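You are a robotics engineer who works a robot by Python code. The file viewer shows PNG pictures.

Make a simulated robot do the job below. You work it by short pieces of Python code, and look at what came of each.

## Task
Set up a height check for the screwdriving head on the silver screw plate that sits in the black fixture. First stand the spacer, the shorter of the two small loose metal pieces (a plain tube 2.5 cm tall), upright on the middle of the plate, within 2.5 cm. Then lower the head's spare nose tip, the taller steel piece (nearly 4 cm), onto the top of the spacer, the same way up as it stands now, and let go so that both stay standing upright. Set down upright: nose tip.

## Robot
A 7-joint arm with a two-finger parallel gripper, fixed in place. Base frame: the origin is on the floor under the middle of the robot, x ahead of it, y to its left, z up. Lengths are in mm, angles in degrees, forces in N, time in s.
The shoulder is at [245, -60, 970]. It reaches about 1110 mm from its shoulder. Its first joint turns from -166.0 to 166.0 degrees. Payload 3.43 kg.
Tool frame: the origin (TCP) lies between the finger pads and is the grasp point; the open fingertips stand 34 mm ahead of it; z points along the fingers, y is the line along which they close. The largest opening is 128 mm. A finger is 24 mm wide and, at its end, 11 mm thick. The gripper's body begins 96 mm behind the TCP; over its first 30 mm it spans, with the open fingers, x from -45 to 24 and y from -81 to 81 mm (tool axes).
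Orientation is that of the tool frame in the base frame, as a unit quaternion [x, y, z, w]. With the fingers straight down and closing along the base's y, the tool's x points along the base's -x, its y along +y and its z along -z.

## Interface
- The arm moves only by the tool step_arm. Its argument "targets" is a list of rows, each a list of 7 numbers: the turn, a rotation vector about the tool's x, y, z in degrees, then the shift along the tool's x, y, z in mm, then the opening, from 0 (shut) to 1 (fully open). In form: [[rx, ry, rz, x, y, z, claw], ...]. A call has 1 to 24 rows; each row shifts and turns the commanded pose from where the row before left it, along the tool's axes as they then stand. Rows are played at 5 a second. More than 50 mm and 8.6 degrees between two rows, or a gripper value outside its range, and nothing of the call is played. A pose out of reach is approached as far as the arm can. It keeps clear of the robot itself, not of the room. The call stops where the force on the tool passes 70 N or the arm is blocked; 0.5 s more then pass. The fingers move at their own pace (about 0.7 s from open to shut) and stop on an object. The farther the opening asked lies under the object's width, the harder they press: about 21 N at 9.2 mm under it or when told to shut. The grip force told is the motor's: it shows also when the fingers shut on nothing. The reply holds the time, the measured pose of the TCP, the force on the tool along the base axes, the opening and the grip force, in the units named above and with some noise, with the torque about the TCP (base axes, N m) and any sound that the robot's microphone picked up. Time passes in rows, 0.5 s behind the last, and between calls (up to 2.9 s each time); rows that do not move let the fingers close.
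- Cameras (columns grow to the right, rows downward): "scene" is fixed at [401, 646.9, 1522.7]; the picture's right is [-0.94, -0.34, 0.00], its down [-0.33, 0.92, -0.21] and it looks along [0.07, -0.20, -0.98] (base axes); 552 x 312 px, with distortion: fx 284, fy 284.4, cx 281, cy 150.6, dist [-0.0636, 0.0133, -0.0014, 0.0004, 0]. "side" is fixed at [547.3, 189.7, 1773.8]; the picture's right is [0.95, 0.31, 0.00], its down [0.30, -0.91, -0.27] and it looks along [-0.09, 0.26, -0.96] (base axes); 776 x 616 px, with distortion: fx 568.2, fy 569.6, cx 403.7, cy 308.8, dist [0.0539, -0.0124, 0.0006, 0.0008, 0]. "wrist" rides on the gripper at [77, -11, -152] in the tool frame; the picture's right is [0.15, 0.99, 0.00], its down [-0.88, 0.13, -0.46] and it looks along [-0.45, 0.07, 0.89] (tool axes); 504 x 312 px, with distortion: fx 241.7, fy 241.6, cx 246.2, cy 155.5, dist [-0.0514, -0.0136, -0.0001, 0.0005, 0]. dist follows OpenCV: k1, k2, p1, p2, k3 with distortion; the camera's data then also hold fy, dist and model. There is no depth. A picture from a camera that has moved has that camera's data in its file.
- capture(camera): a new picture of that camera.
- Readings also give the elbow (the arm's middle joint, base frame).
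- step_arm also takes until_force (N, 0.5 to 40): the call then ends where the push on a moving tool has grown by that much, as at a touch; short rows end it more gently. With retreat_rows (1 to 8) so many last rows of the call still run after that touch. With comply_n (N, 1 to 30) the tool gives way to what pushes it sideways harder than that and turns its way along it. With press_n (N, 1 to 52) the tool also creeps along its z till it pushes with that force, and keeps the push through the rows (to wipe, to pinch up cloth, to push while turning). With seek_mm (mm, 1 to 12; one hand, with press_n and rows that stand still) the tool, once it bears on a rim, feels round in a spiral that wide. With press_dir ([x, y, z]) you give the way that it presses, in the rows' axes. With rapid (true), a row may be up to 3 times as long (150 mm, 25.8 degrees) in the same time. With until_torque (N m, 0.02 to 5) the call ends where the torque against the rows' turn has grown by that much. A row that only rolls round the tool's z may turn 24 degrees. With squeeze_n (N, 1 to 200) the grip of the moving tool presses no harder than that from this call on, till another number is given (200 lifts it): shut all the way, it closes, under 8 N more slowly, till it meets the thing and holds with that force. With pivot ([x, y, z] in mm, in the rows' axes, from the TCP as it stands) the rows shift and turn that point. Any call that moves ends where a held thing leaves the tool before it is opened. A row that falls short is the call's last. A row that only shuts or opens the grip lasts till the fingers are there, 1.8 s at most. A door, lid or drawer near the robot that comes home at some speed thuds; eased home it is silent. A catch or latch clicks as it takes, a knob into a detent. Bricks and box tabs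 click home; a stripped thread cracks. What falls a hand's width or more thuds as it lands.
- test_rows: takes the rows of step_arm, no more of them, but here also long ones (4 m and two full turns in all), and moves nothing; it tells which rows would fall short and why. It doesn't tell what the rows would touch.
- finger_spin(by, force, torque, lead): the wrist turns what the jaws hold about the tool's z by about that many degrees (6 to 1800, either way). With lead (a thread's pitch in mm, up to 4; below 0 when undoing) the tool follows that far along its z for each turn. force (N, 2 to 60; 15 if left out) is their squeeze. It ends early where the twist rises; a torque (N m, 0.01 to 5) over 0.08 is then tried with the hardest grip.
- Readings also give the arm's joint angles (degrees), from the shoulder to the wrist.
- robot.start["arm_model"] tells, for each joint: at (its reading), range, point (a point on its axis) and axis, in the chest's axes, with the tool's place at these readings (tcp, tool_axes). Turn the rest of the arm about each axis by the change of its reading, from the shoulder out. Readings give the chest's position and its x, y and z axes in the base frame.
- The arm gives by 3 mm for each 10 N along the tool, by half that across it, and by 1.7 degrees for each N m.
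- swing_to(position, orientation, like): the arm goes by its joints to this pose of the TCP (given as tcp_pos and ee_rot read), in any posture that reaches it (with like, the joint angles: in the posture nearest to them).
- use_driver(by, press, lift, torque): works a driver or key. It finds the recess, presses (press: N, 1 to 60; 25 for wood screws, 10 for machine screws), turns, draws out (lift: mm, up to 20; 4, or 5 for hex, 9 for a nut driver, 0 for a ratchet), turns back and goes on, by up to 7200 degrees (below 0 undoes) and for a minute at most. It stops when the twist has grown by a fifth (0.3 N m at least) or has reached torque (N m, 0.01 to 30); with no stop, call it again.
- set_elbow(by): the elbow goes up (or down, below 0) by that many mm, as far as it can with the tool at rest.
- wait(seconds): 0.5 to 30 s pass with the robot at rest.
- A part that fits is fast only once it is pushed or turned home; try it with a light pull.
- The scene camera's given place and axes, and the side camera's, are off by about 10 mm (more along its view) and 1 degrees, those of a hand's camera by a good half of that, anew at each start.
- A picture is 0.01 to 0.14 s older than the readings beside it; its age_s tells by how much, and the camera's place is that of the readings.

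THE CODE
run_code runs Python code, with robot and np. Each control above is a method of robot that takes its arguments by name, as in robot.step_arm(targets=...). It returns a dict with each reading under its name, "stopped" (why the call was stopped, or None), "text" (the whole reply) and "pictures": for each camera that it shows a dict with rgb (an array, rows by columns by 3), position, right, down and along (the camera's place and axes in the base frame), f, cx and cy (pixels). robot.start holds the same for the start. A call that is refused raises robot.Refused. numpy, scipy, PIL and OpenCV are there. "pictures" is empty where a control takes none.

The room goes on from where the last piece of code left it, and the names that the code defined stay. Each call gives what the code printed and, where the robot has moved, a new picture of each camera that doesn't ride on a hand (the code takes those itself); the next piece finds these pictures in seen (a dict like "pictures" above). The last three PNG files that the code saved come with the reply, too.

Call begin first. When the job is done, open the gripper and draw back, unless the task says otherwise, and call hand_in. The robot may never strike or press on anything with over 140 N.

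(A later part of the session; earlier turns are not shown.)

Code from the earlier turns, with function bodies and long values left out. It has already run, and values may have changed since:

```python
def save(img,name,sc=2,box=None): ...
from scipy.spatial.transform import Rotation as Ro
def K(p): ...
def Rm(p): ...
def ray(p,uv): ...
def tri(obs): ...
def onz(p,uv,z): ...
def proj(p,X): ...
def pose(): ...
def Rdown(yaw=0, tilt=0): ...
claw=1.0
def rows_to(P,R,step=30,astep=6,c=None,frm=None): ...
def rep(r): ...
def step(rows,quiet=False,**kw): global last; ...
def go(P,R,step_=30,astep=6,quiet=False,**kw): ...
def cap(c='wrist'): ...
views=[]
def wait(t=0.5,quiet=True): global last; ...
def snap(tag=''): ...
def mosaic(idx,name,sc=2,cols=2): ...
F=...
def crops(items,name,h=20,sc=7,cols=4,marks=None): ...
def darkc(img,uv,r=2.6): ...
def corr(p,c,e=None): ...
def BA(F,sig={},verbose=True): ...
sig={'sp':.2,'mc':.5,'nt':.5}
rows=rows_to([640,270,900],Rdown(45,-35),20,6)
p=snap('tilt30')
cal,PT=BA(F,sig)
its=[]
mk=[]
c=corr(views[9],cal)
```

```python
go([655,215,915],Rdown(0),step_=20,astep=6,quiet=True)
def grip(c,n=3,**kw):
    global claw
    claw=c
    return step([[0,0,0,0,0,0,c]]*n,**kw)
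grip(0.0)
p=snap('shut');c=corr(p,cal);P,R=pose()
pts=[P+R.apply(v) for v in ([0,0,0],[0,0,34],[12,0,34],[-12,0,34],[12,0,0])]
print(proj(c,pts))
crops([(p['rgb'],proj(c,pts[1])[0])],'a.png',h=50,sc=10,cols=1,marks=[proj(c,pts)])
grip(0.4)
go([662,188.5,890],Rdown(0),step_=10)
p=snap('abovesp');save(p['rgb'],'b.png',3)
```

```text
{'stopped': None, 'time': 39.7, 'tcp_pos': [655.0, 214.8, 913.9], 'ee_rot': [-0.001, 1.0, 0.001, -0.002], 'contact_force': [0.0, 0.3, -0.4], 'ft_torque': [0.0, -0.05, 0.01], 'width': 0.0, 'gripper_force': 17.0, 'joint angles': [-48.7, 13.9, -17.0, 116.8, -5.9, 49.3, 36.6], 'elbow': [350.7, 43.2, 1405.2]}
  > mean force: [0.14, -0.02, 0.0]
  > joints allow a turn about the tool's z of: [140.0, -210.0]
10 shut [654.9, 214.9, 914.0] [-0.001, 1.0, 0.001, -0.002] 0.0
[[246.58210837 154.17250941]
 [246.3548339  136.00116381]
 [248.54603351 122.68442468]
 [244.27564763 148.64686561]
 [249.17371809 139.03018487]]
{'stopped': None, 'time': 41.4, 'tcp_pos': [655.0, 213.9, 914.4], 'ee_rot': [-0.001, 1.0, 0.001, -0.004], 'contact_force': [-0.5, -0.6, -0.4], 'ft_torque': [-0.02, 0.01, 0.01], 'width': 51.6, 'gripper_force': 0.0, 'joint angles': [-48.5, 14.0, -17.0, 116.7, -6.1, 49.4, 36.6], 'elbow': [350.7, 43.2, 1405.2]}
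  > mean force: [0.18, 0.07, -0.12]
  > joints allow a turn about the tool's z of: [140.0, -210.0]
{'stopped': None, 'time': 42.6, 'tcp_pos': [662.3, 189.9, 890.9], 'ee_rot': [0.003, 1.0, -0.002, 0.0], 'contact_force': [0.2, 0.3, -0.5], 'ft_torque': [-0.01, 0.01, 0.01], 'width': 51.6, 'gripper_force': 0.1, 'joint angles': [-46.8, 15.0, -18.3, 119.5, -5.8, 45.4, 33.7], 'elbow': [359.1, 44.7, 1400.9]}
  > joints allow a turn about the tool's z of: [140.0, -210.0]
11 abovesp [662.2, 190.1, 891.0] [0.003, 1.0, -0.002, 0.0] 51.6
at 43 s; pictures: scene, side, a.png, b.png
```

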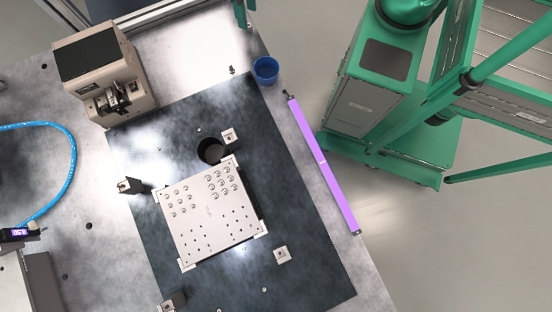

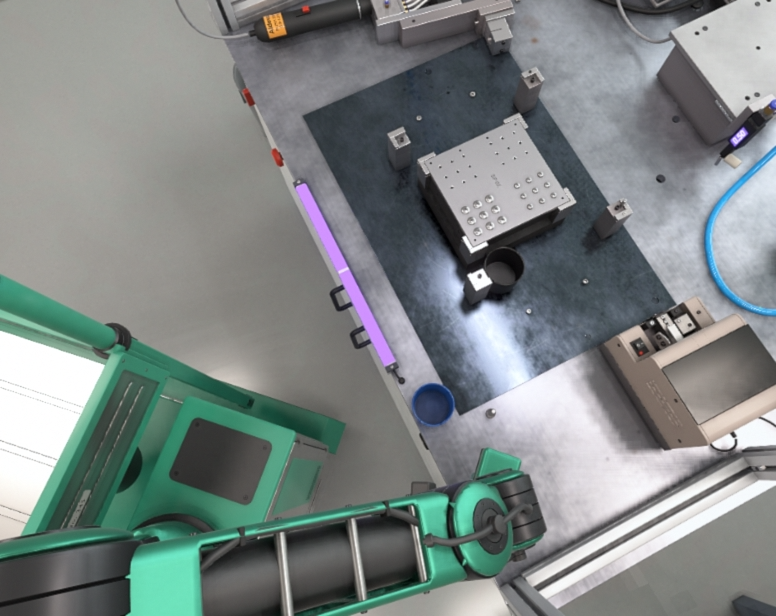

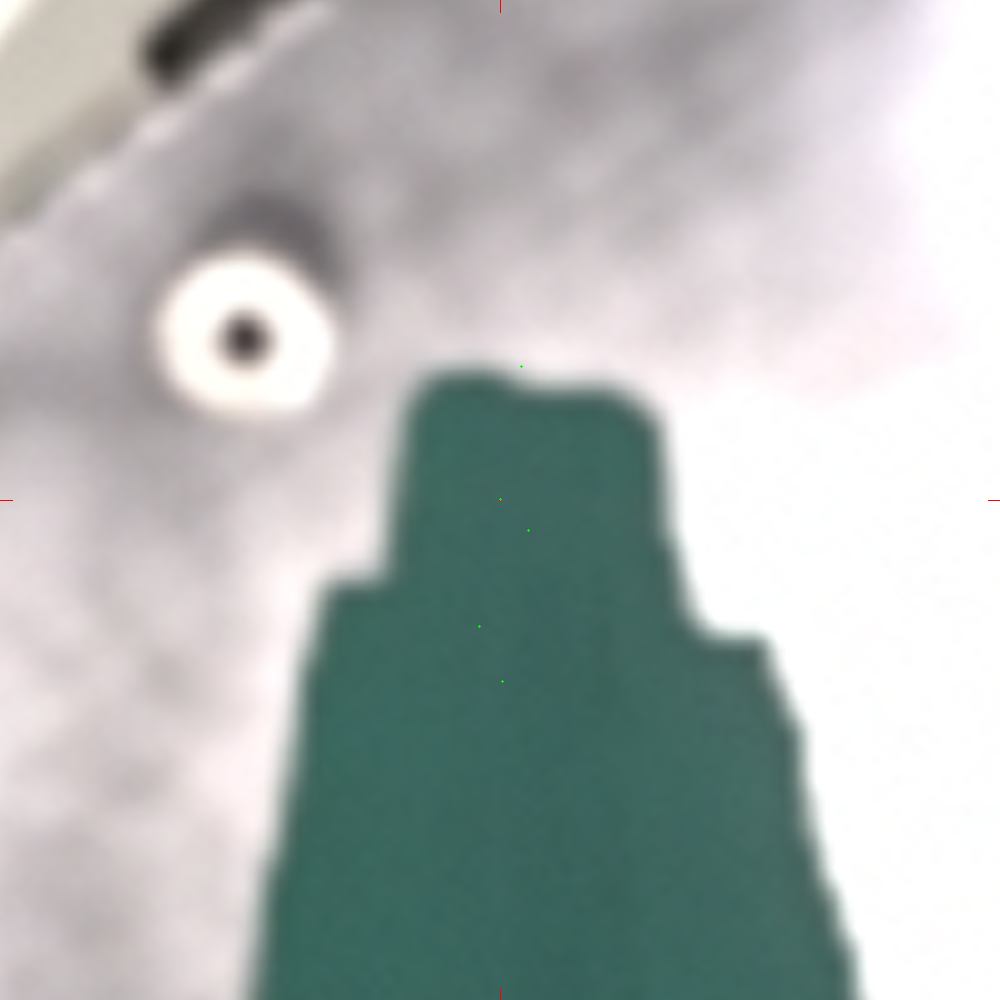

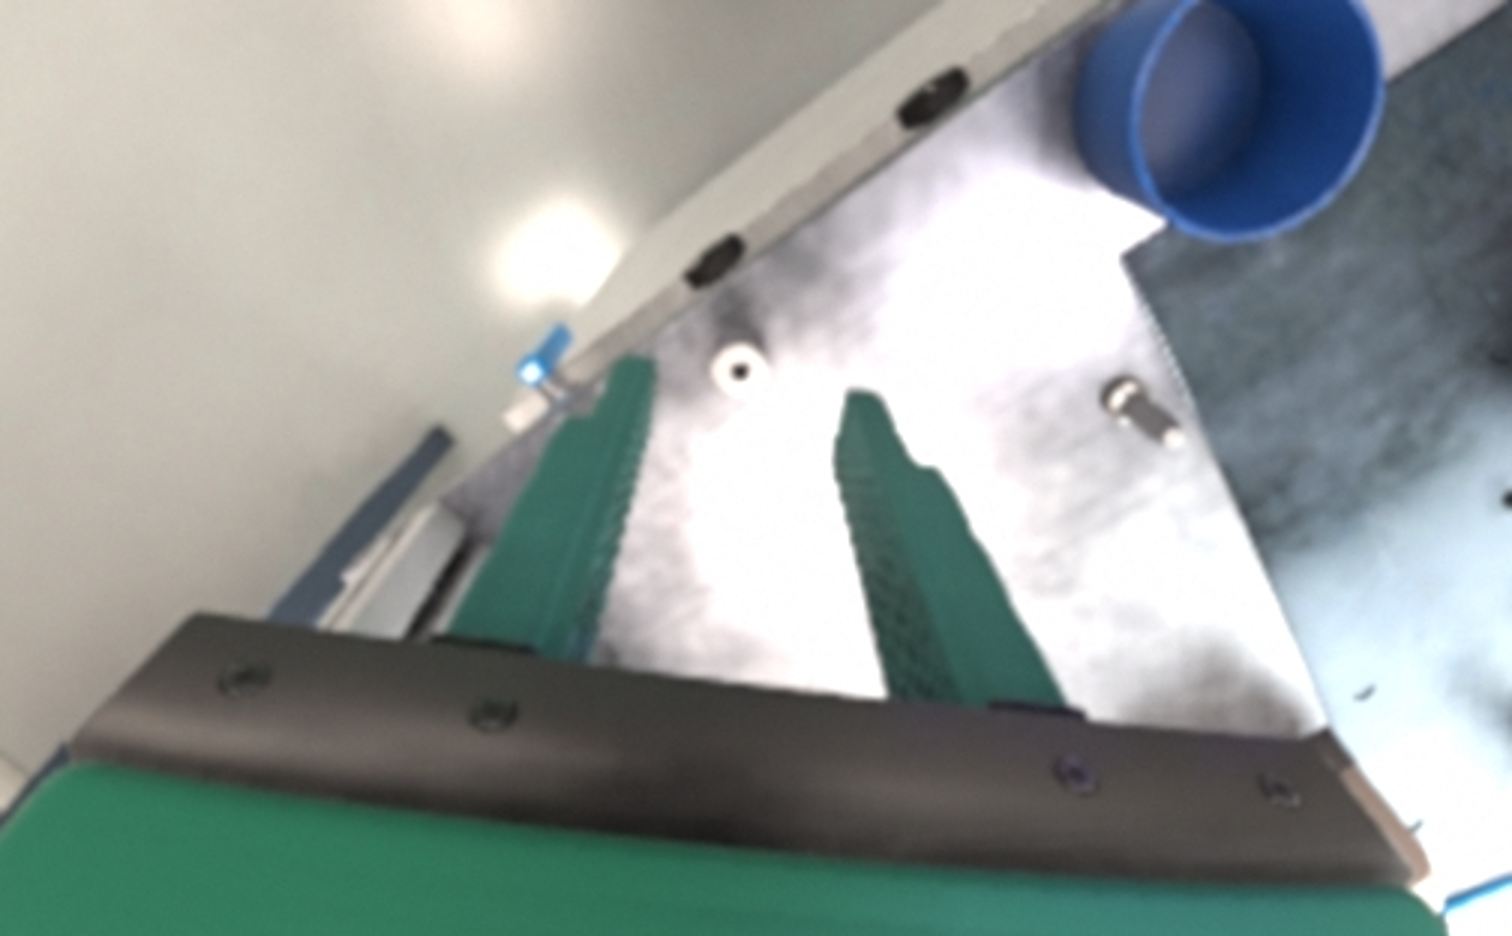

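```python
for i in (10,11):
    F['sp'][i]=darkc(views[i]['rgb'],proj(corr(views[i],cal),PT['sp'])[0])
cal,PT=BA(F,sig)
mp=np.mean([Ro.from_quat(v['q']).inv().apply(v['position']-v['tcp']) for v in views],0)
mR=Ro.concatenate([Ro.from_quat(v['q']).inv()*Ro.from_matrix(Rm(v).T) for v in views]).mean()
print(mp)
for v in views:
    R=Ro.from_quat(v['q']);print((R.inv().apply(v['position']-v['tcp'])-mp).round(1),np.degrees((R.inv()*Ro.from_matrix(Rm(v).T)*mR.inv()).as_rotvec()).round(2))
def viaTcp(v):
    q=dict(v);R=Ro.from_quat(v['q']);q['position']=v['tcp']+R.apply(mp);q['right'],q['down'],q['along']=(R*mR).as_matrix().T;return q
old=views;views=[viaTcp(v) for v in old]
cal2,PT2=BA(F,sig);views=old
```

```text
cal [-2.92  0.12 -2.18 -0.17  0.38 -0.08] [1.   1.54 1.18 0.3  0.22 0.21] cost 21.742602992281913
sp [662.2 188.8 825. ] [0.33 0.33 0.89] [(1, [-0.1, -0.9]), (2, [0.1, -0.1]), (3, [-0.1, -0.8]), (4, [-0.3, 1.1]), (5, [-0.5, -0.5]), (6, [0.7, 0.5]), (7, [0.3, 0.4]), (9, [0.4, 0.4]), (10, [-0.5, -0.7]), (11, [-0.0, 0.2])]
mc [612.  309.4 801.9] [0.37 0.41 0.91] [(1, [-0.8, -0.6]), (2, [-0.0, -0.0]), (3, [0.5, 0.4]), (4, [-0.8, 1.3]), (5, [-0.5, -0.1]), (6, [0.7, 1.2]), (7, [0.2, 0.7]), (8, [-0.1, -0.3]), (9, [1.2, -0.6])]
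nt [659.3 328.6 837.8] [0.38 0.43 1.14] [(1, [0.4, -0.2]), (2, [-0.2, -0.4]), (3, [0.1, -0.7]), (4, [0.1, 0.9]), (5, [-0.9, -0.2]), (6, [0.5, 0.6]), (7, [0.6, 0.9])]
[  77.33275621  -11.48966229 -152.7199406 ]
[-1.4 -0.2 -0.3] [0.01 0.09 0.01]
[-1.5 -0.9 -0.2] [ 0.01  0.02 -0.07]
[-0.1  0.4 -0.4] [ 0.04 -0.01 -0.01]
[-0.1 -0.4  0.3] [ 0.   -0.1  -0.14]
[ 1.1 -0.2 -0.9] [0.03 0.23 0.02]
[ 0.   0.6 -0.6] [ 0.04 -0.01  0.22]
[ 0.1 -0.7  0.3] [-0.04  0.01  0.08]
[ 2.1 -0.4  1.3] [-0.06 -0.16 -0.11]
[-0.5  0.8 -0.2] [ 0.01 -0.02 -0.07]
[-0.  -1.2 -0.2] [-0.12  0.05 -0.04]
[-0.2  1.6  0.1] [0.06 0.03 0.01]
[0.6 0.6 0.7] [ 0.03 -0.14  0.11]
cal [-3.13  2.49 -3.67  0.33  0.48 -0.3 ] [1.01 1.57 1.19 0.3  0.22 0.21] cost 19.942219109288274
sp [662.2 188.5 825.2] [0.33 0.33 0.89] [(1, [-0.4, 0.2]), (2, [-0.1, 0.3]), (3, [-0.1, -0.1]), (4, [0.1, -0.7]), (5, [-0.5, 0.6]), (6, [-0.1, 0.2]), (7, [0.3, -0.7]), (9, [-0.2, 0.2]), (10, [0.6, -0.5]), (11, [-0.1, -0.1])]
mc [611.2 309.6 801.3] [0.37 0.42 0.92] [(1, [-1.4, 0.5]), (2, [-0.6, 0.3]), (3, [0.2, 0.7]), (4, [-0.5, 0.3]), (5, [-0.6, 0.6]), (6, [-0.1, 1.1]), (7, [0.4, -0.4]), (8, [1.1, 0.3]), (9, [0.8, -0.9])]
nt [658.7 328.9 838.2] [0.38 0.43 1.16] [(1, [-0.4, 0.8]), (2, [-0.4, 0.0]), (3, [0.1, -0.3]), (4, [0.2, -0.1]), (5, [-0.8, 0.4]), (6, [-0.5, 0.4]), (7, [0.4, -0.6])]
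at 43 s; pictures: none, as the robot has not moved
```

```python
def avgcam(v):
    a=viaTcp(v);q=dict(v);q['position']=(a['position']+v['position'])/2
    q['right'],q['down'],q['along']=Ro.from_matrix([Rm(a).T,Rm(v).T]).mean().as_matrix().T;return q
views=[avgcam(v) for v in views]
def snap(tag=''):
    r=wait(0.5); p=cap(); p['tcp']=np.array(r['tcp_pos']);p['q']=np.array(r['ee_rot']);p['tag']=tag;p['width']=r['width']
    p=avgcam(p);views.append(p);print(len(views)-1,tag,r['tcp_pos'],r['ee_rot'],r['width'],r['contact_force']);return p
cal,PT=BA(F,sig)
go([662.2,188.6,865],Rdown(0),step_=8,quiet=True)
p=snap()
go([662.2,188.6,841],Rdown(0),step_=5,until_force=6)
p=snap('atsp');c=corr(p,cal);P,R=pose()
pts=[PT['sp'],P+R.apply([0,0,P[2]-825])]
crops([(p['rgb'],proj(c,PT['sp'])[0])],'a.png',h=60,sc=8,cols=1,marks=[proj(c,pts)])
print(onz(c,darkc(p['rgb'],proj(c,PT['sp'])[0],3.5),825))
```

```text
cal [-3.02  1.28 -2.9   0.08  0.43 -0.19] [1.01 1.56 1.19 0.3  0.22 0.21] cost 14.96528053030651
sp [662.2 188.6 825.1] [0.33 0.33 0.89] [(1, [-0.3, -0.3]), (2, [-0.0, 0.1]), (3, [-0.1, -0.5]), (4, [-0.1, 0.2]), (5, [-0.5, 0.1]), (6, [0.3, 0.3]), (7, [0.3, -0.1]), (9, [0.1, 0.3]), (10, [0.0, -0.6]), (11, [-0.0, 0.1])]
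mc [611.6 309.5 801.6] [0.37 0.41 0.91] [(1, [-1.1, -0.1]), (2, [-0.3, 0.1]), (3, [0.4, 0.5]), (4, [-0.7, 0.8]), (5, [-0.5, 0.2]), (6, [0.3, 1.2]), (7, [0.3, 0.2]), (8, [0.5, -0.0]), (9, [1.0, -0.8])]
nt [659.  328.7 838. ] [0.38 0.43 1.15] [(1, [0.0, 0.3]), (2, [-0.3, -0.2]), (3, [0.1, -0.5]), (4, [0.1, 0.4]), (5, [-0.8, 0.1]), (6, [0.0, 0.5]), (7, [0.5, 0.1])]
12  [661.3, 189.2, 865.2] [-0.002, 1.0, 0.001, 0.001] 51.6 [0.3, -0.5, 0.4]
{'stopped': None, 'time': 46.5, 'tcp_pos': [663.7, 189.3, 841.0], 'ee_rot': [-0.002, 1.0, 0.0, 0.0], 'contact_force': [0.1, 0.2, 0.0], 'ft_torque': [0.02, 0.02, 0.01], 'width': 51.6, 'gripper_force': 0.1, 'joint angles': [-45.4, 19.6, -17.6, 122.0, -7.0, 38.3, 33.1], 'elbow': [388.0, 67.7, 1383.2]}
  > joints allow a turn about the tool's z of: [140.0, -210.0]
13 atsp [663.5, 189.8, 840.8] [-0.002, 1.0, 0.001, 0.0] 51.6 [0.1, -0.6, 0.7]
[663.2 188.7 825. ]
at 47 s; pictures: scene, side, a.png
```

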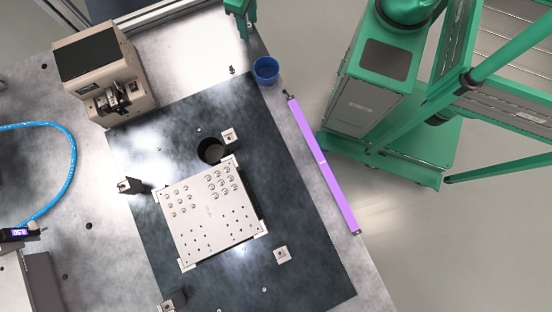

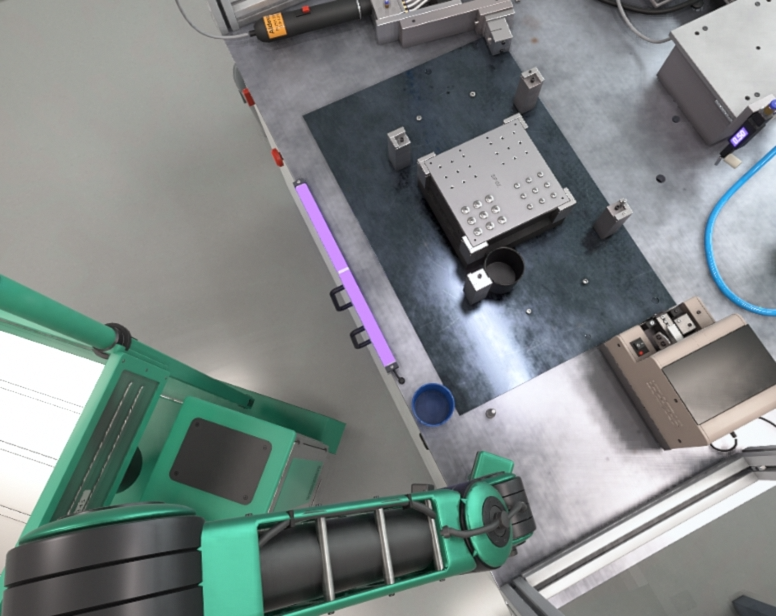

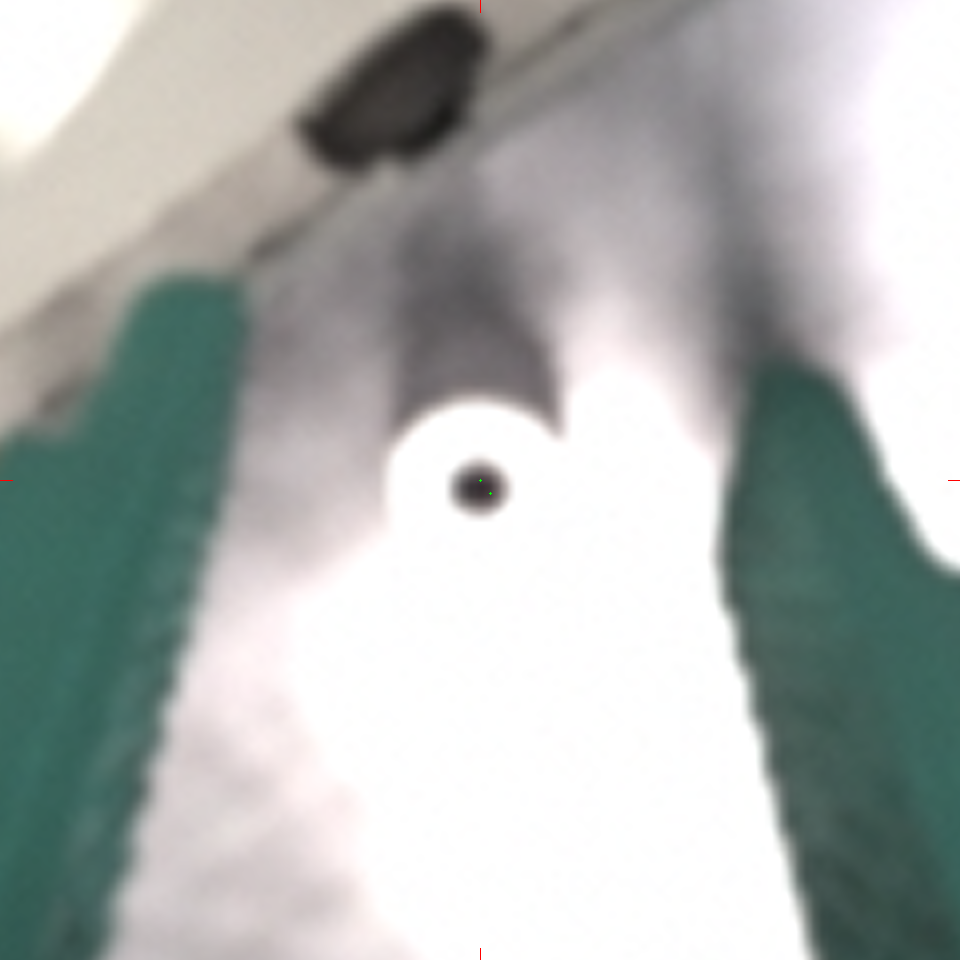

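```python
step([[0,0,0,0.4,-1.0,0,0.4],[0,0,0,0,0,0,0.23],[0,0,0,0,0,0,0.23]])
grip(0.0,n=6,squeeze_n=14)
p=snap('gripsp');Pg_sp=pose()[0];pg=p
step([[0,0,0,0,0,-z,0] for z in (2,3,5,10,10,10)])
p=snap('liftsp');c=corr(p,cal)
crops([(pg['rgb'],(246,145)),(p['rgb'],(246,145))],'a.png',h=40,sc=8,cols=2)
print(darkc(pg['rgb'],(246,145),3.5),darkc(p['rgb'],(246,145),3.5))
```

```text
{'stopped': None, 'time': 48.0, 'tcp_pos': [663.0, 188.8, 839.0], 'ee_rot': [-0.002, 1.0, 0.001, 0.0], 'contact_force': [0.2, 0.4, -1.2], 'ft_torque': [0.0, -0.01, -0.02], 'width': 29.4, 'gripper_force': 0.0, 'joint angles': [-45.4, 19.6, -17.6, 122.1, -7.0, 38.2, 33.1], 'elbow': [384.8, 64.9, 1385.1]}
  > mean force: [0.16, -0.03, 0.0]
  > joints allow a turn about the tool's z of: [140.0, -210.0]
{'stopped': None, 'time': 50.2, 'tcp_pos': [663.5, 189.0, 840.4], 'ee_rot': [-0.002, 1.0, 0.002, 0.002], 'contact_force': [0.0, 0.1, 0.7], 'ft_torque': [0.0, 0.02, -0.02], 'width': 16.5, 'gripper_force': 12.5, 'joint angles': [-45.3, 19.4, -17.6, 122.4, -7.0, 37.8, 33.0], 'elbow': [387.0, 62.7, 1386.2]}
  > mean force: [0.17, -0.07, 0.15]
  > joints allow a turn about the tool's z of: [140.0, -210.0]
14 gripsp [663.4, 189.0, 840.4] [-0.002, 1.0, 0.002, 0.002] 16.5 [0.7, -0.5, 0.4]
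{'stopped': None, 'time': 52.4, 'tcp_pos': [663.3, 186.3, 881.0], 'ee_rot': [-0.002, 1.0, 0.002, 0.002], 'contact_force': [0.6, 0.4, 0.1], 'ft_torque': [0.01, -0.02, 0.0], 'width': 16.5, 'gripper_force': 12.4, 'joint angles': [-45.7, 15.5, -17.4, 120.6, -6.0, 43.5, 32.9], 'elbow': [363.4, 44.7, 1398.9]}
  > joints allow a turn about the tool's z of: [140.0, -210.0]
15 liftsp [663.3, 186.3, 880.8] [-0.002, 1.0, 0.002, 0.002] 16.5 [0.0, -0.4, 0.6]
[248.85393144 144.49202311] [248.85333039 144.47209969]
at 53 s; pictures: scene, side, a.png
```

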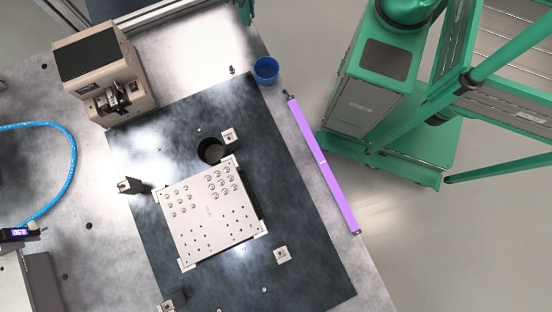

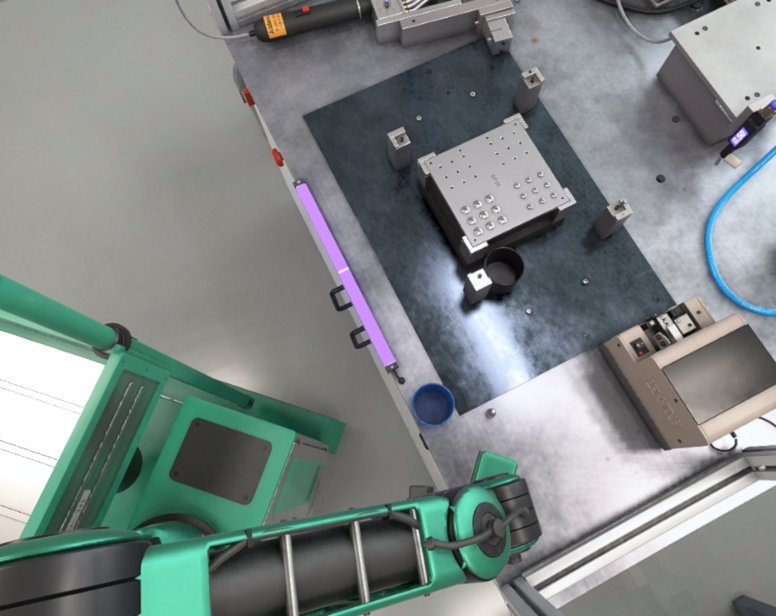

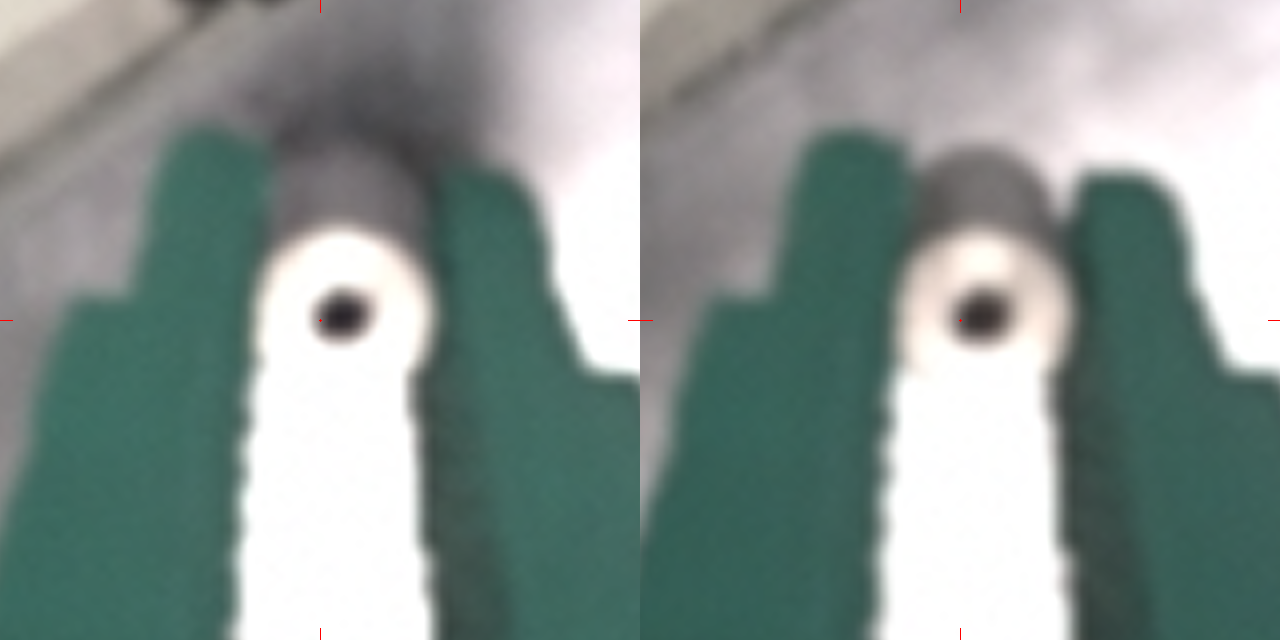

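```python
go([660,200,1010],Rdown(0),step_=20,quiet=True)
print(robot.test_rows(targets=rows_to([555,640,1010],Rdown(0)))['text'])
go([555,640,1010],Rdown(0),step_=22)
p=snap('plate1');save(p['rgb'],'a.png',3)
go([551,699,985],Rdown(0),step_=15)
p=snap('plate2');save(p['rgb'],'b.png',3)
```

```text
every row is in reach
{'stopped': None, 'time': 59.6, 'tcp_pos': [554.3, 639.8, 1009.6], 'ee_rot': [-0.001, 1.0, 0.001, 0.0], 'contact_force': [0.0, -0.2, -1.3], 'ft_torque': [0.03, 0.0, -0.01], 'width': 16.5, 'gripper_force': 11.9, 'joint angles': [-68.0, 44.8, -0.6, 50.5, 3.0, 84.3, 64.4], 'elbow': [377.3, 267.8, 1262.1]}
  > joints allow a turn about the tool's z of: [170.0, -300.0]
16 plate1 [554.3, 639.7, 1009.6] [-0.001, 1.0, 0.001, 0.0] 16.5 [0.5, 0.2, -0.7]
{'stopped': None, 'time': 61.9, 'tcp_pos': [550.7, 699.4, 985.4], 'ee_rot': [-0.001, 1.0, 0.0, 0.0], 'contact_force': [0.0, -0.1, 0.7], 'ft_torque': [0.0, -0.03, 0.03], 'width': 16.5, 'gripper_force': 12.0, 'joint angles': [-69.8, 59.5, -1.2, 25.1, 3.2, 95.0, 65.9], 'elbow': [390.2, 326.1, 1164.5]}
  > joints allow a turn about the tool's z of: [120.0, -60.0]
17 plate2 [550.7, 699.4, 985.5] [-0.001, 1.0, 0.0, 0.0] 16.5 [0.5, -0.2, -0.6]
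at 62 s; pictures: scene, side, a.png, b.png
```

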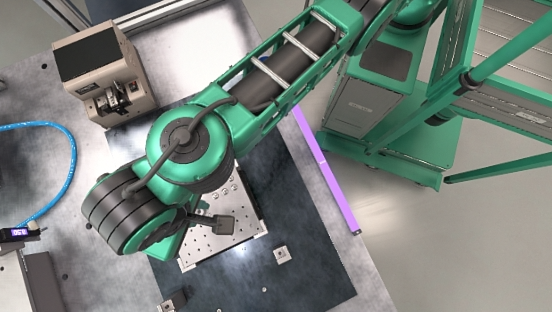

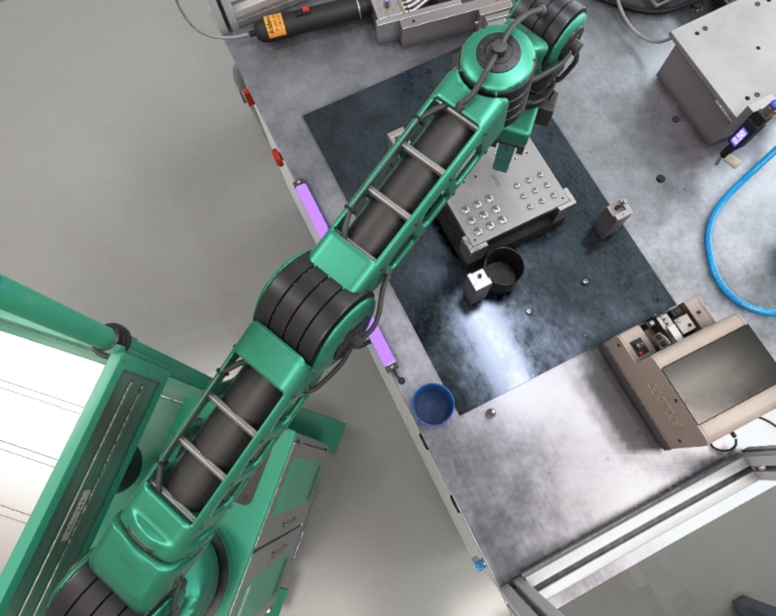

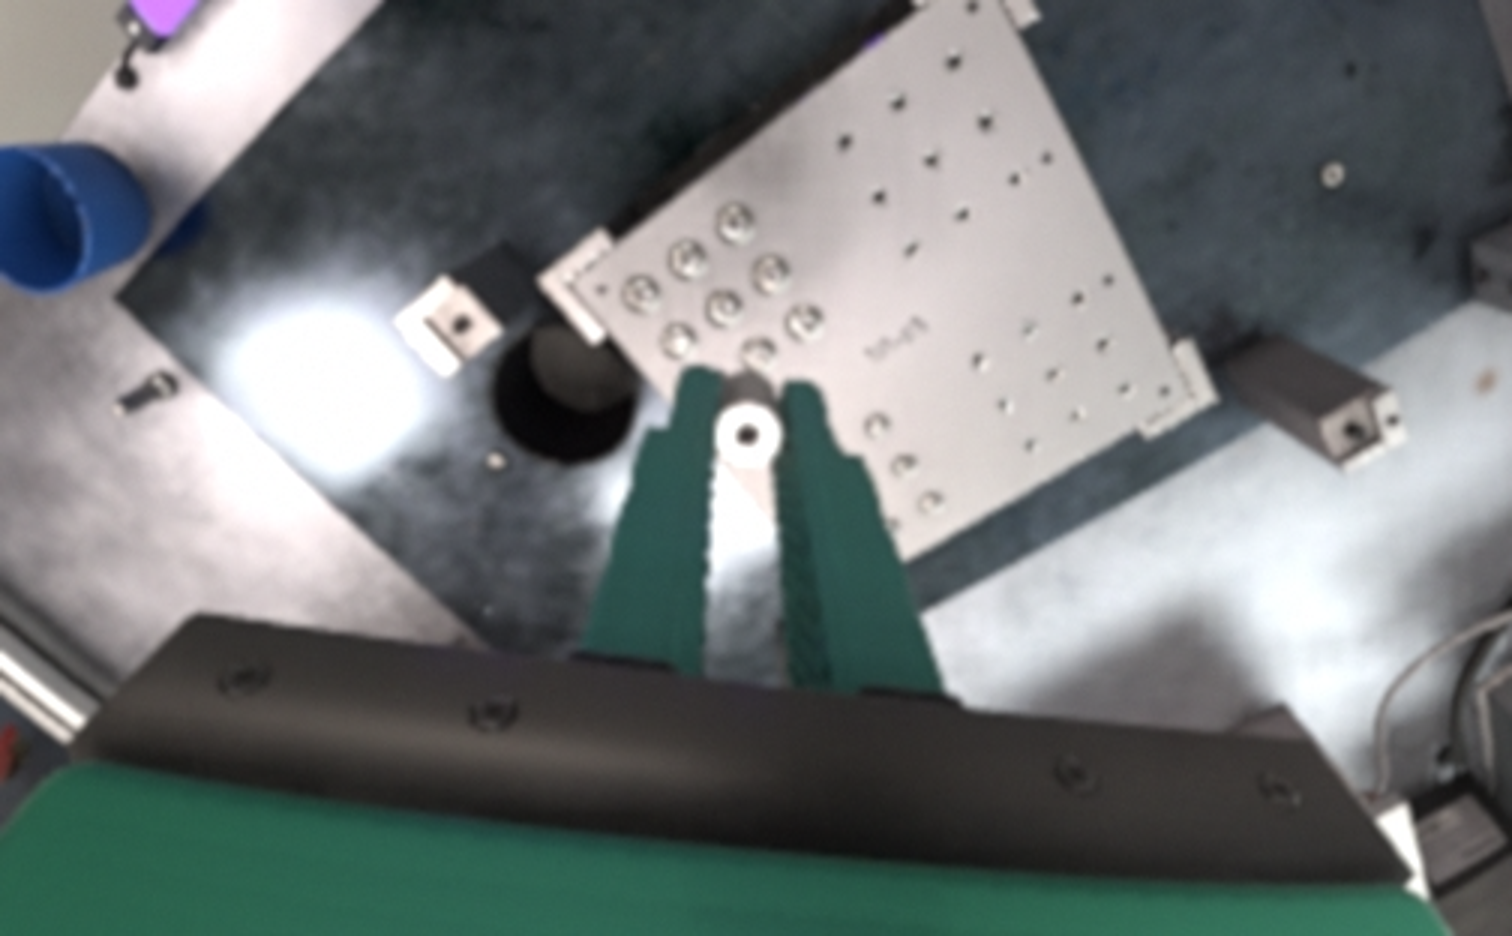

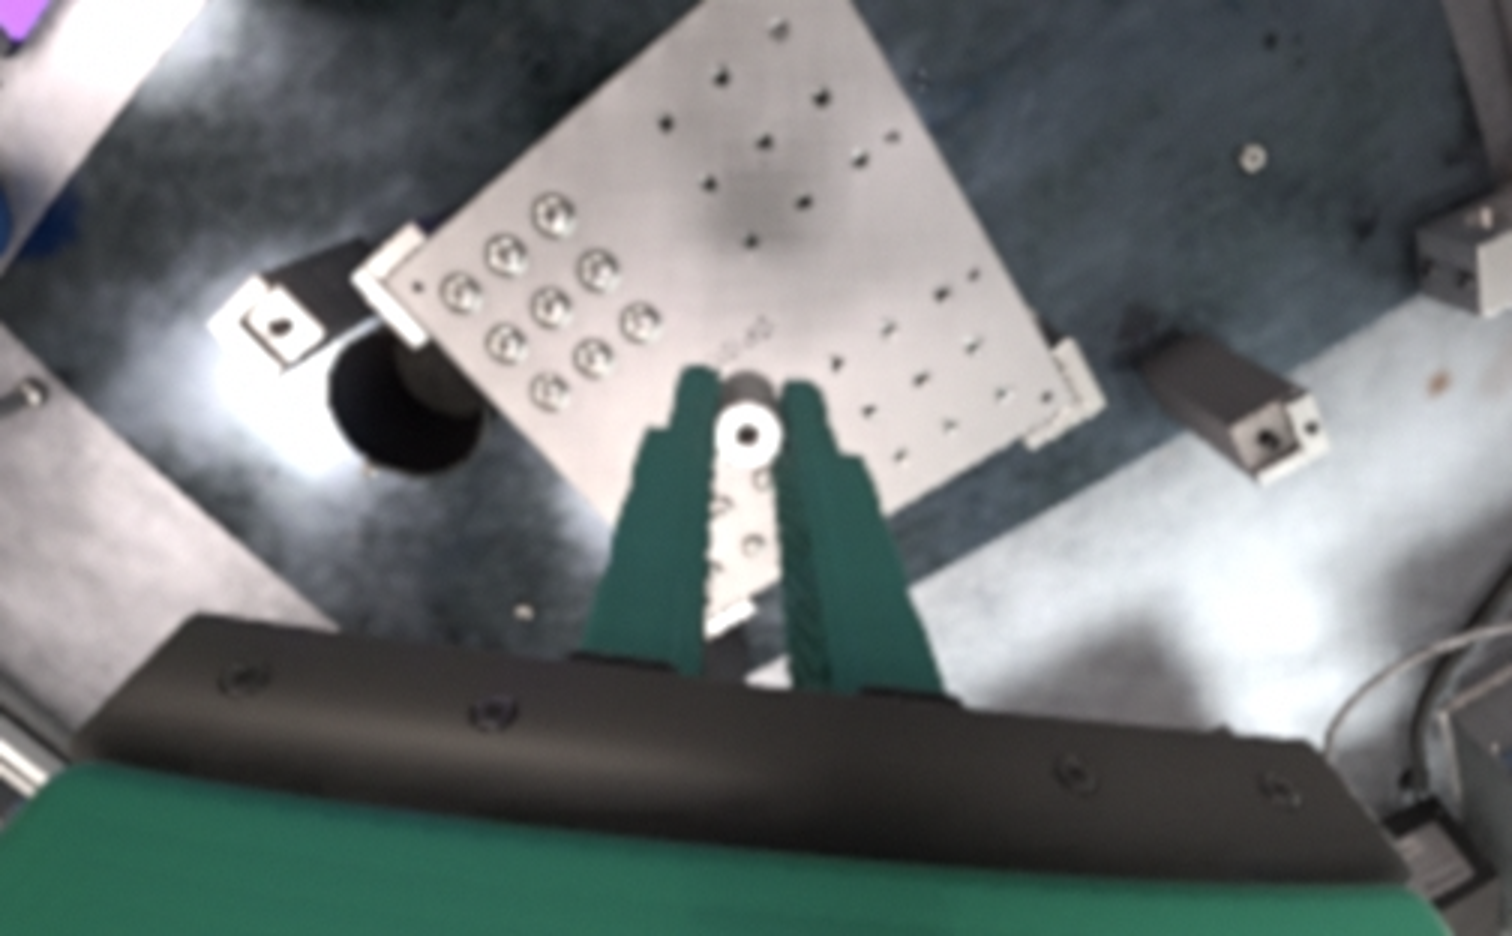

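```python
H={'c1':((601,289),(418,287)),'c3':((1164,391),(1046,397)),'h1':((845,142),(666,123)),'h2':((898,102),(722,77)),'h3':((985,122),(822,97)),'h4':((879,197),(710,184)),'h5':((1077,298),(941,293)),'h6':((1102,344),(972,345)),'h7':((962,214),(804,202)),'h8':((911,249),(751,241))}
c1,c2=corr(views[16],cal),corr(views[17],cal)
T={}
for k,(a,b) in H.items():
    a=darkc(views[16]['rgb'],np.array(a)/3-.5,1.8);b=darkc(views[17]['rgb'],np.array(b)/3-.5,1.8)
    T[k]=tri([(c1,a),(c2,b)]);print(k,T[k])
print((T['c1'][0]+T['c3'][0])/2)
zz=np.median([t[0][2] for t in T.values()]);print(zz)
for c,a,b in [(c1,(601,289),(1164,391)),(c2,(418,287),(1046,397))]:
    print((onz(c,np.array(a)/3-.5,zz)+onz(c,np.array(b)/3-.5,zz))/2)
print(onz(c1,np.array((972,6))/3-.5,zz),onz(c2,np.array((746,340))/3-.5,zz))
print(robot.test_rows(targets=rows_to([550,697,925],Rdown(0)))['text'])
```

```text
c1 (array([547.4, 583.8, 891.7]), [0.9, 0.9])
c3 (array([554. , 815.9, 889. ]), [0.5, 0.5])
h1 (array([483.1, 663.7, 890.5]), [0.6, 0.6])
h2 (array([467.9, 679.3, 891.3]), [0.9, 0.9])
h3 (array([468.5, 711.1, 889.6]), [0.8, 0.8])
h4 (array([499.3, 680. , 889.9]), [0.7, 0.7])
h5 (array([523. , 765.8, 888.1]), [0.8, 0.8])
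h6 (array([539.5, 781.9, 889.3]), [0.3, 0.3])
h7 (array([500.2, 711.4, 890.9]), [0.7, 0.7])
h8 (array([515.6, 696.5, 888.4]), [0.8, 0.8])
[550.7  699.85 890.35]
889.75
[551.4  699.25 889.8 ]
[550.15 698.95 889.8 ]
[435.2 696.5 889.8] [549.  699.8 889.8]
every row is in reach
at 62 s; pictures: scene, side
```

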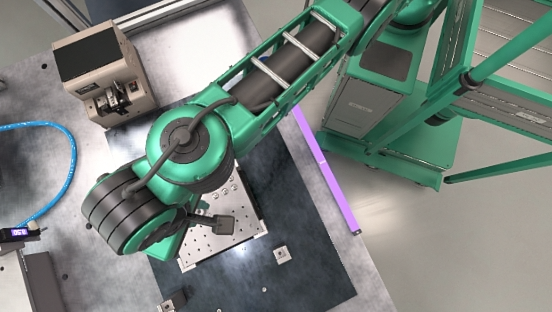

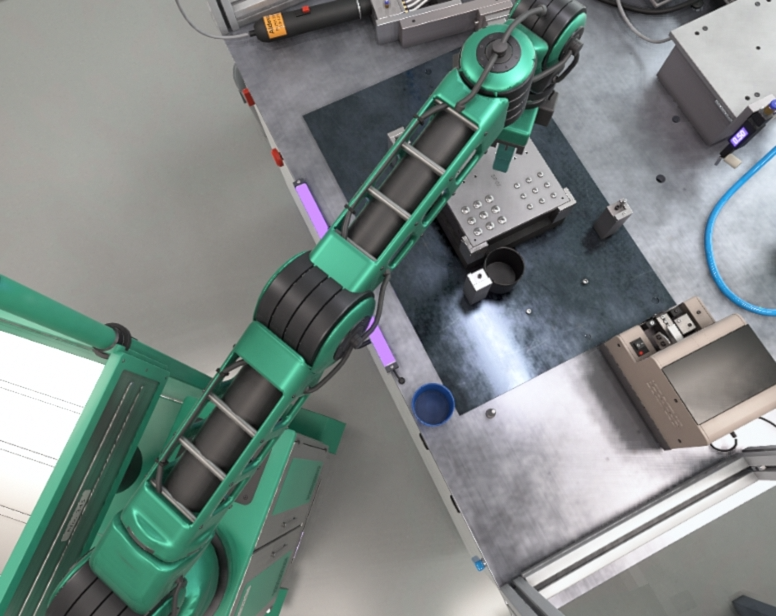

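```python
go([550.5,699.4,950],Rdown(0),step_=8,quiet=True)
wait(0.5)
go([550.5,699.4,937],Rdown(0),step_=3,until_force=4)
r=wait(1.0,quiet=False)
r=step([[0,0,0,0,0,0.6,0]]*18,until_force=2.5)
r=wait(1.0,quiet=False)
p=snap('touch');print(darkc(p['rgb'],(248.8,144.5),3.5))
crops([(p['rgb'],(246,140))],'a.png',h=50,sc=8,cols=1)
```

```text
{'stopped': None, 'time': 66.1, 'tcp_pos': [548.6, 701.2, 938.9], 'ee_rot': [0.003, 1.0, 0.001, 0.0], 'contact_force': [-0.1, -0.4, 0.0], 'ft_torque': [-0.01, -0.04, 0.01], 'width': 16.5, 'gripper_force': 12.2, 'joint angles': [-69.9, 57.5, -0.4, 36.0, 4.6, 86.1, 65.4], 'elbow': [385.6, 322.8, 1181.8]}
  > joints allow a turn about the tool's z of: [140.0, -270.0]
{'stopped': None, 'time': 67.1, 'tcp_pos': [549.4, 701.0, 938.0], 'ee_rot': [0.003, 1.0, 0.001, 0.0], 'contact_force': [0.2, 0.2, 0.1], 'ft_torque': [0.02, 0.01, -0.02], 'width': 16.5, 'gripper_force': 12.6, 'joint angles': [-69.8, 57.7, -0.5, 35.7, 4.6, 86.3, 65.4], 'elbow': [388.8, 321.5, 1178.5]}
  > mean force: [0.11, 0.26, -0.35]
{'stopped': "stopped in row 18: the force on the tool changed by as much as was asked; the commanded pose now lies on the row's line, as far along as the tool got", 'time': 71.1, 'tcp_pos': [549.1, 700.4, 930.3], 'ee_rot': [0.003, 1.0, 0.001, 0.0], 'contact_force': [-0.8, 0.5, -1.0], 'ft_torque': [0.02, -0.01, 0.0], 'width': 16.5, 'gripper_force': 12.6, 'joint angles': [-69.8, 57.4, -0.3, 37.3, 4.8, 84.9, 65.3], 'elbow': [385.1, 323.0, 1180.6]}
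  > joints allow a turn about the tool's z of: [140.0, -280.0]
  > stopped in row 18: the force on the tool changed by as much as was asked; the commanded pose now lies on the row's line, as far along as the tool got
{'stopped': None, 'time': 72.1, 'tcp_pos': [549.1, 700.4, 930.4], 'ee_rot': [0.003, 1.0, 0.001, 0.0], 'contact_force': [-0.7, 1.1, 0.6], 'ft_torque': [0.0, 0.02, -0.02], 'width': 16.5, 'gripper_force': 12.5, 'joint angles': [-69.8, 57.4, -0.3, 37.3, 4.8, 84.9, 65.3], 'elbow': [385.1, 323.0, 1180.6]}
  > mean force: [0.16, -0.02, -0.07]
18 touch [549.1, 700.4, 930.4] [0.003, 1.0, 0.001, 0.0] 16.5 [0.8, 0.2, 0.1]
[248.68563071 144.61357475]
at 73 s; pictures: scene, side, a.png
```

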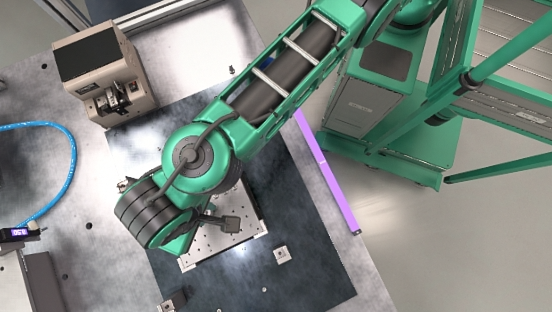

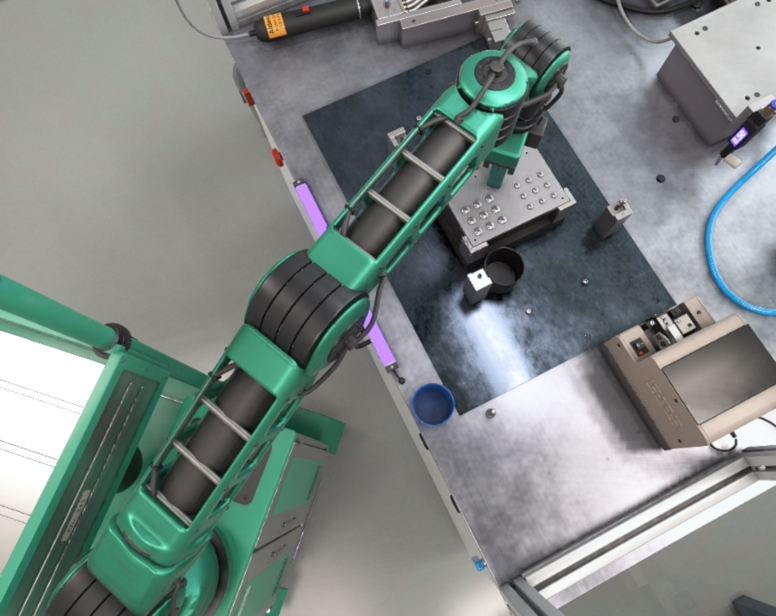

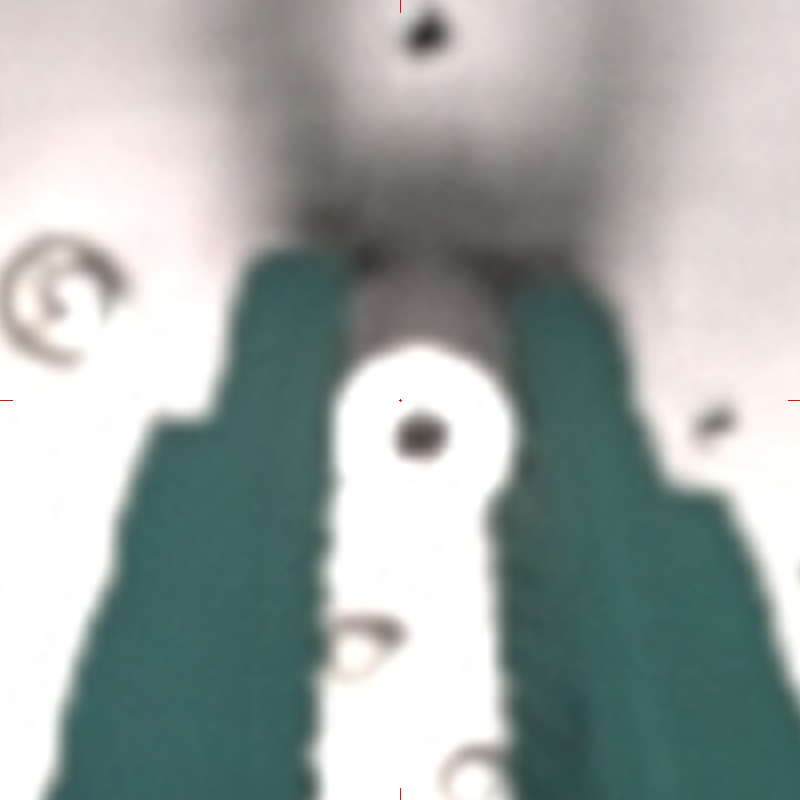

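```python
r=step([[0,0,0,0,0,0.25,0]]*2+[[0,0,0,0,0,0,0]]*2)
r=wait(2.0,quiet=False)
```

```text
{'stopped': None, 'time': 73.4, 'tcp_pos': [549.6, 700.6, 930.0], 'ee_rot': [0.003, 1.0, 0.001, 0.0], 'contact_force': [0.2, 0.0, 0.1], 'ft_torque': [0.01, 0.01, 0.02], 'width': 16.5, 'gripper_force': 12.5, 'joint angles': [-69.8, 57.6, -0.3, 37.1, 4.8, 85.0, 65.3], 'elbow': [387.6, 322.7, 1179.8]}
  > mean force: [-0.38, 0.1, 0.28]
  > joints allow a turn about the tool's z of: [140.0, -280.0]
{'stopped': None, 'time': 75.4, 'tcp_pos': [549.6, 700.6, 930.0], 'ee_rot': [0.003, 1.0, 0.001, 0.0], 'contact_force': [0.1, 0.1, 0.6], 'ft_torque': [0.0, 0.01, 0.04], 'width': 16.5, 'gripper_force': 12.1, 'joint angles': [-69.8, 57.6, -0.3, 37.1, 4.8, 85.0, 65.3], 'elbow': [387.6, 322.7, 1179.8]}
  > mean force: [0.03, 0.14, 0.51]
at 75 s; pictures: scene, side
```

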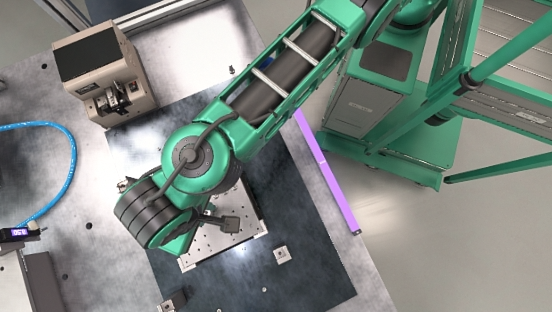

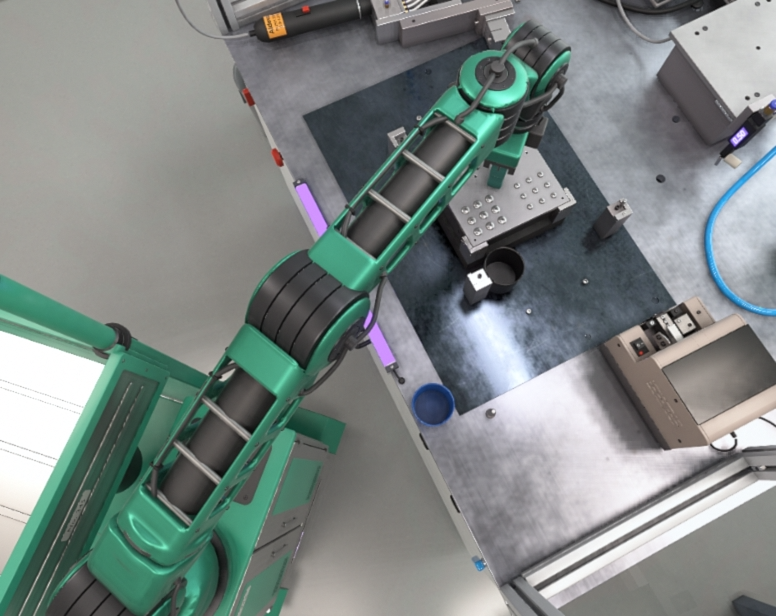

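```python
Pplace=pose()[0]
step([[0,0,0,0,0,0,c] for c in (0.10,0.13,0.16,0.19,0.22,0.26,0.3,0.3)]);claw=0.3
p=snap('rel');i0=len(views)-1
print(darkc(p['rgb'],(248.8,144.5),3.5))
step([[0,0,0,0,0,-z,claw] for z in (2,4,6,8,8)],quiet=True);p=snap('up1')
step([[0,0,0,0,0,-z,claw] for z in (6,8,8)],quiet=True);p=snap('up2')
SP=np.array([549.6,700.6,915])
its=[];F['sp2']={};sig['sp2']=.2
for i in range(i0,len(views)):
    c=corr(views[i],cal);uv=darkc(views[i]['rgb'],proj(c,SP)[0],3.2);F['sp2'][i]=uv;print(i,uv,onz(c,uv,915));its.append((views[i]['rgb'],uv))
crops(its,'a.png',h=40,sc=6,cols=3)
```

```text
{'stopped': None, 'time': 77.8, 'tcp_pos': [549.7, 701.1, 928.7], 'ee_rot': [0.0, 1.0, 0.001, -0.002], 'contact_force': [0.5, 0.1, 0.8], 'ft_torque': [-0.01, 0.0, 0.0], 'width': 38.8, 'gripper_force': 0.1, 'joint angles': [-69.7, 57.7, -0.2, 36.8, 4.6, 85.1, 65.0], 'elbow': [388.0, 321.3, 1176.7]}
  > mean force: [0.14, -0.09, 0.17]
  > joints allow a turn about the tool's z of: [140.0, -280.0]
19 rel [549.7, 701.1, 928.6] [0.0, 1.0, 0.001, -0.002] 38.8 [-0.2, -0.5, -0.4]
[248.13097523 144.44145873]
20 up1 [549.3, 701.3, 956.4] [0.0, 1.0, 0.001, -0.002] 38.8 [0.1, -0.7, 0.3]
21 up2 [549.0, 699.0, 979.3] [0.0, 1.0, 0.001, -0.002] 38.8 [0.9, 0.0, 0.6]
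19 [248.12690605 144.49422036] [548.4 701.1 915. ]
20 [248.24807474 131.32091908] [548.2 700.7 915. ]
21 [248.63933862 122.74049834] [547.7 699.8 915. ]
at 82 s; pictures: scene, side, a.png
```

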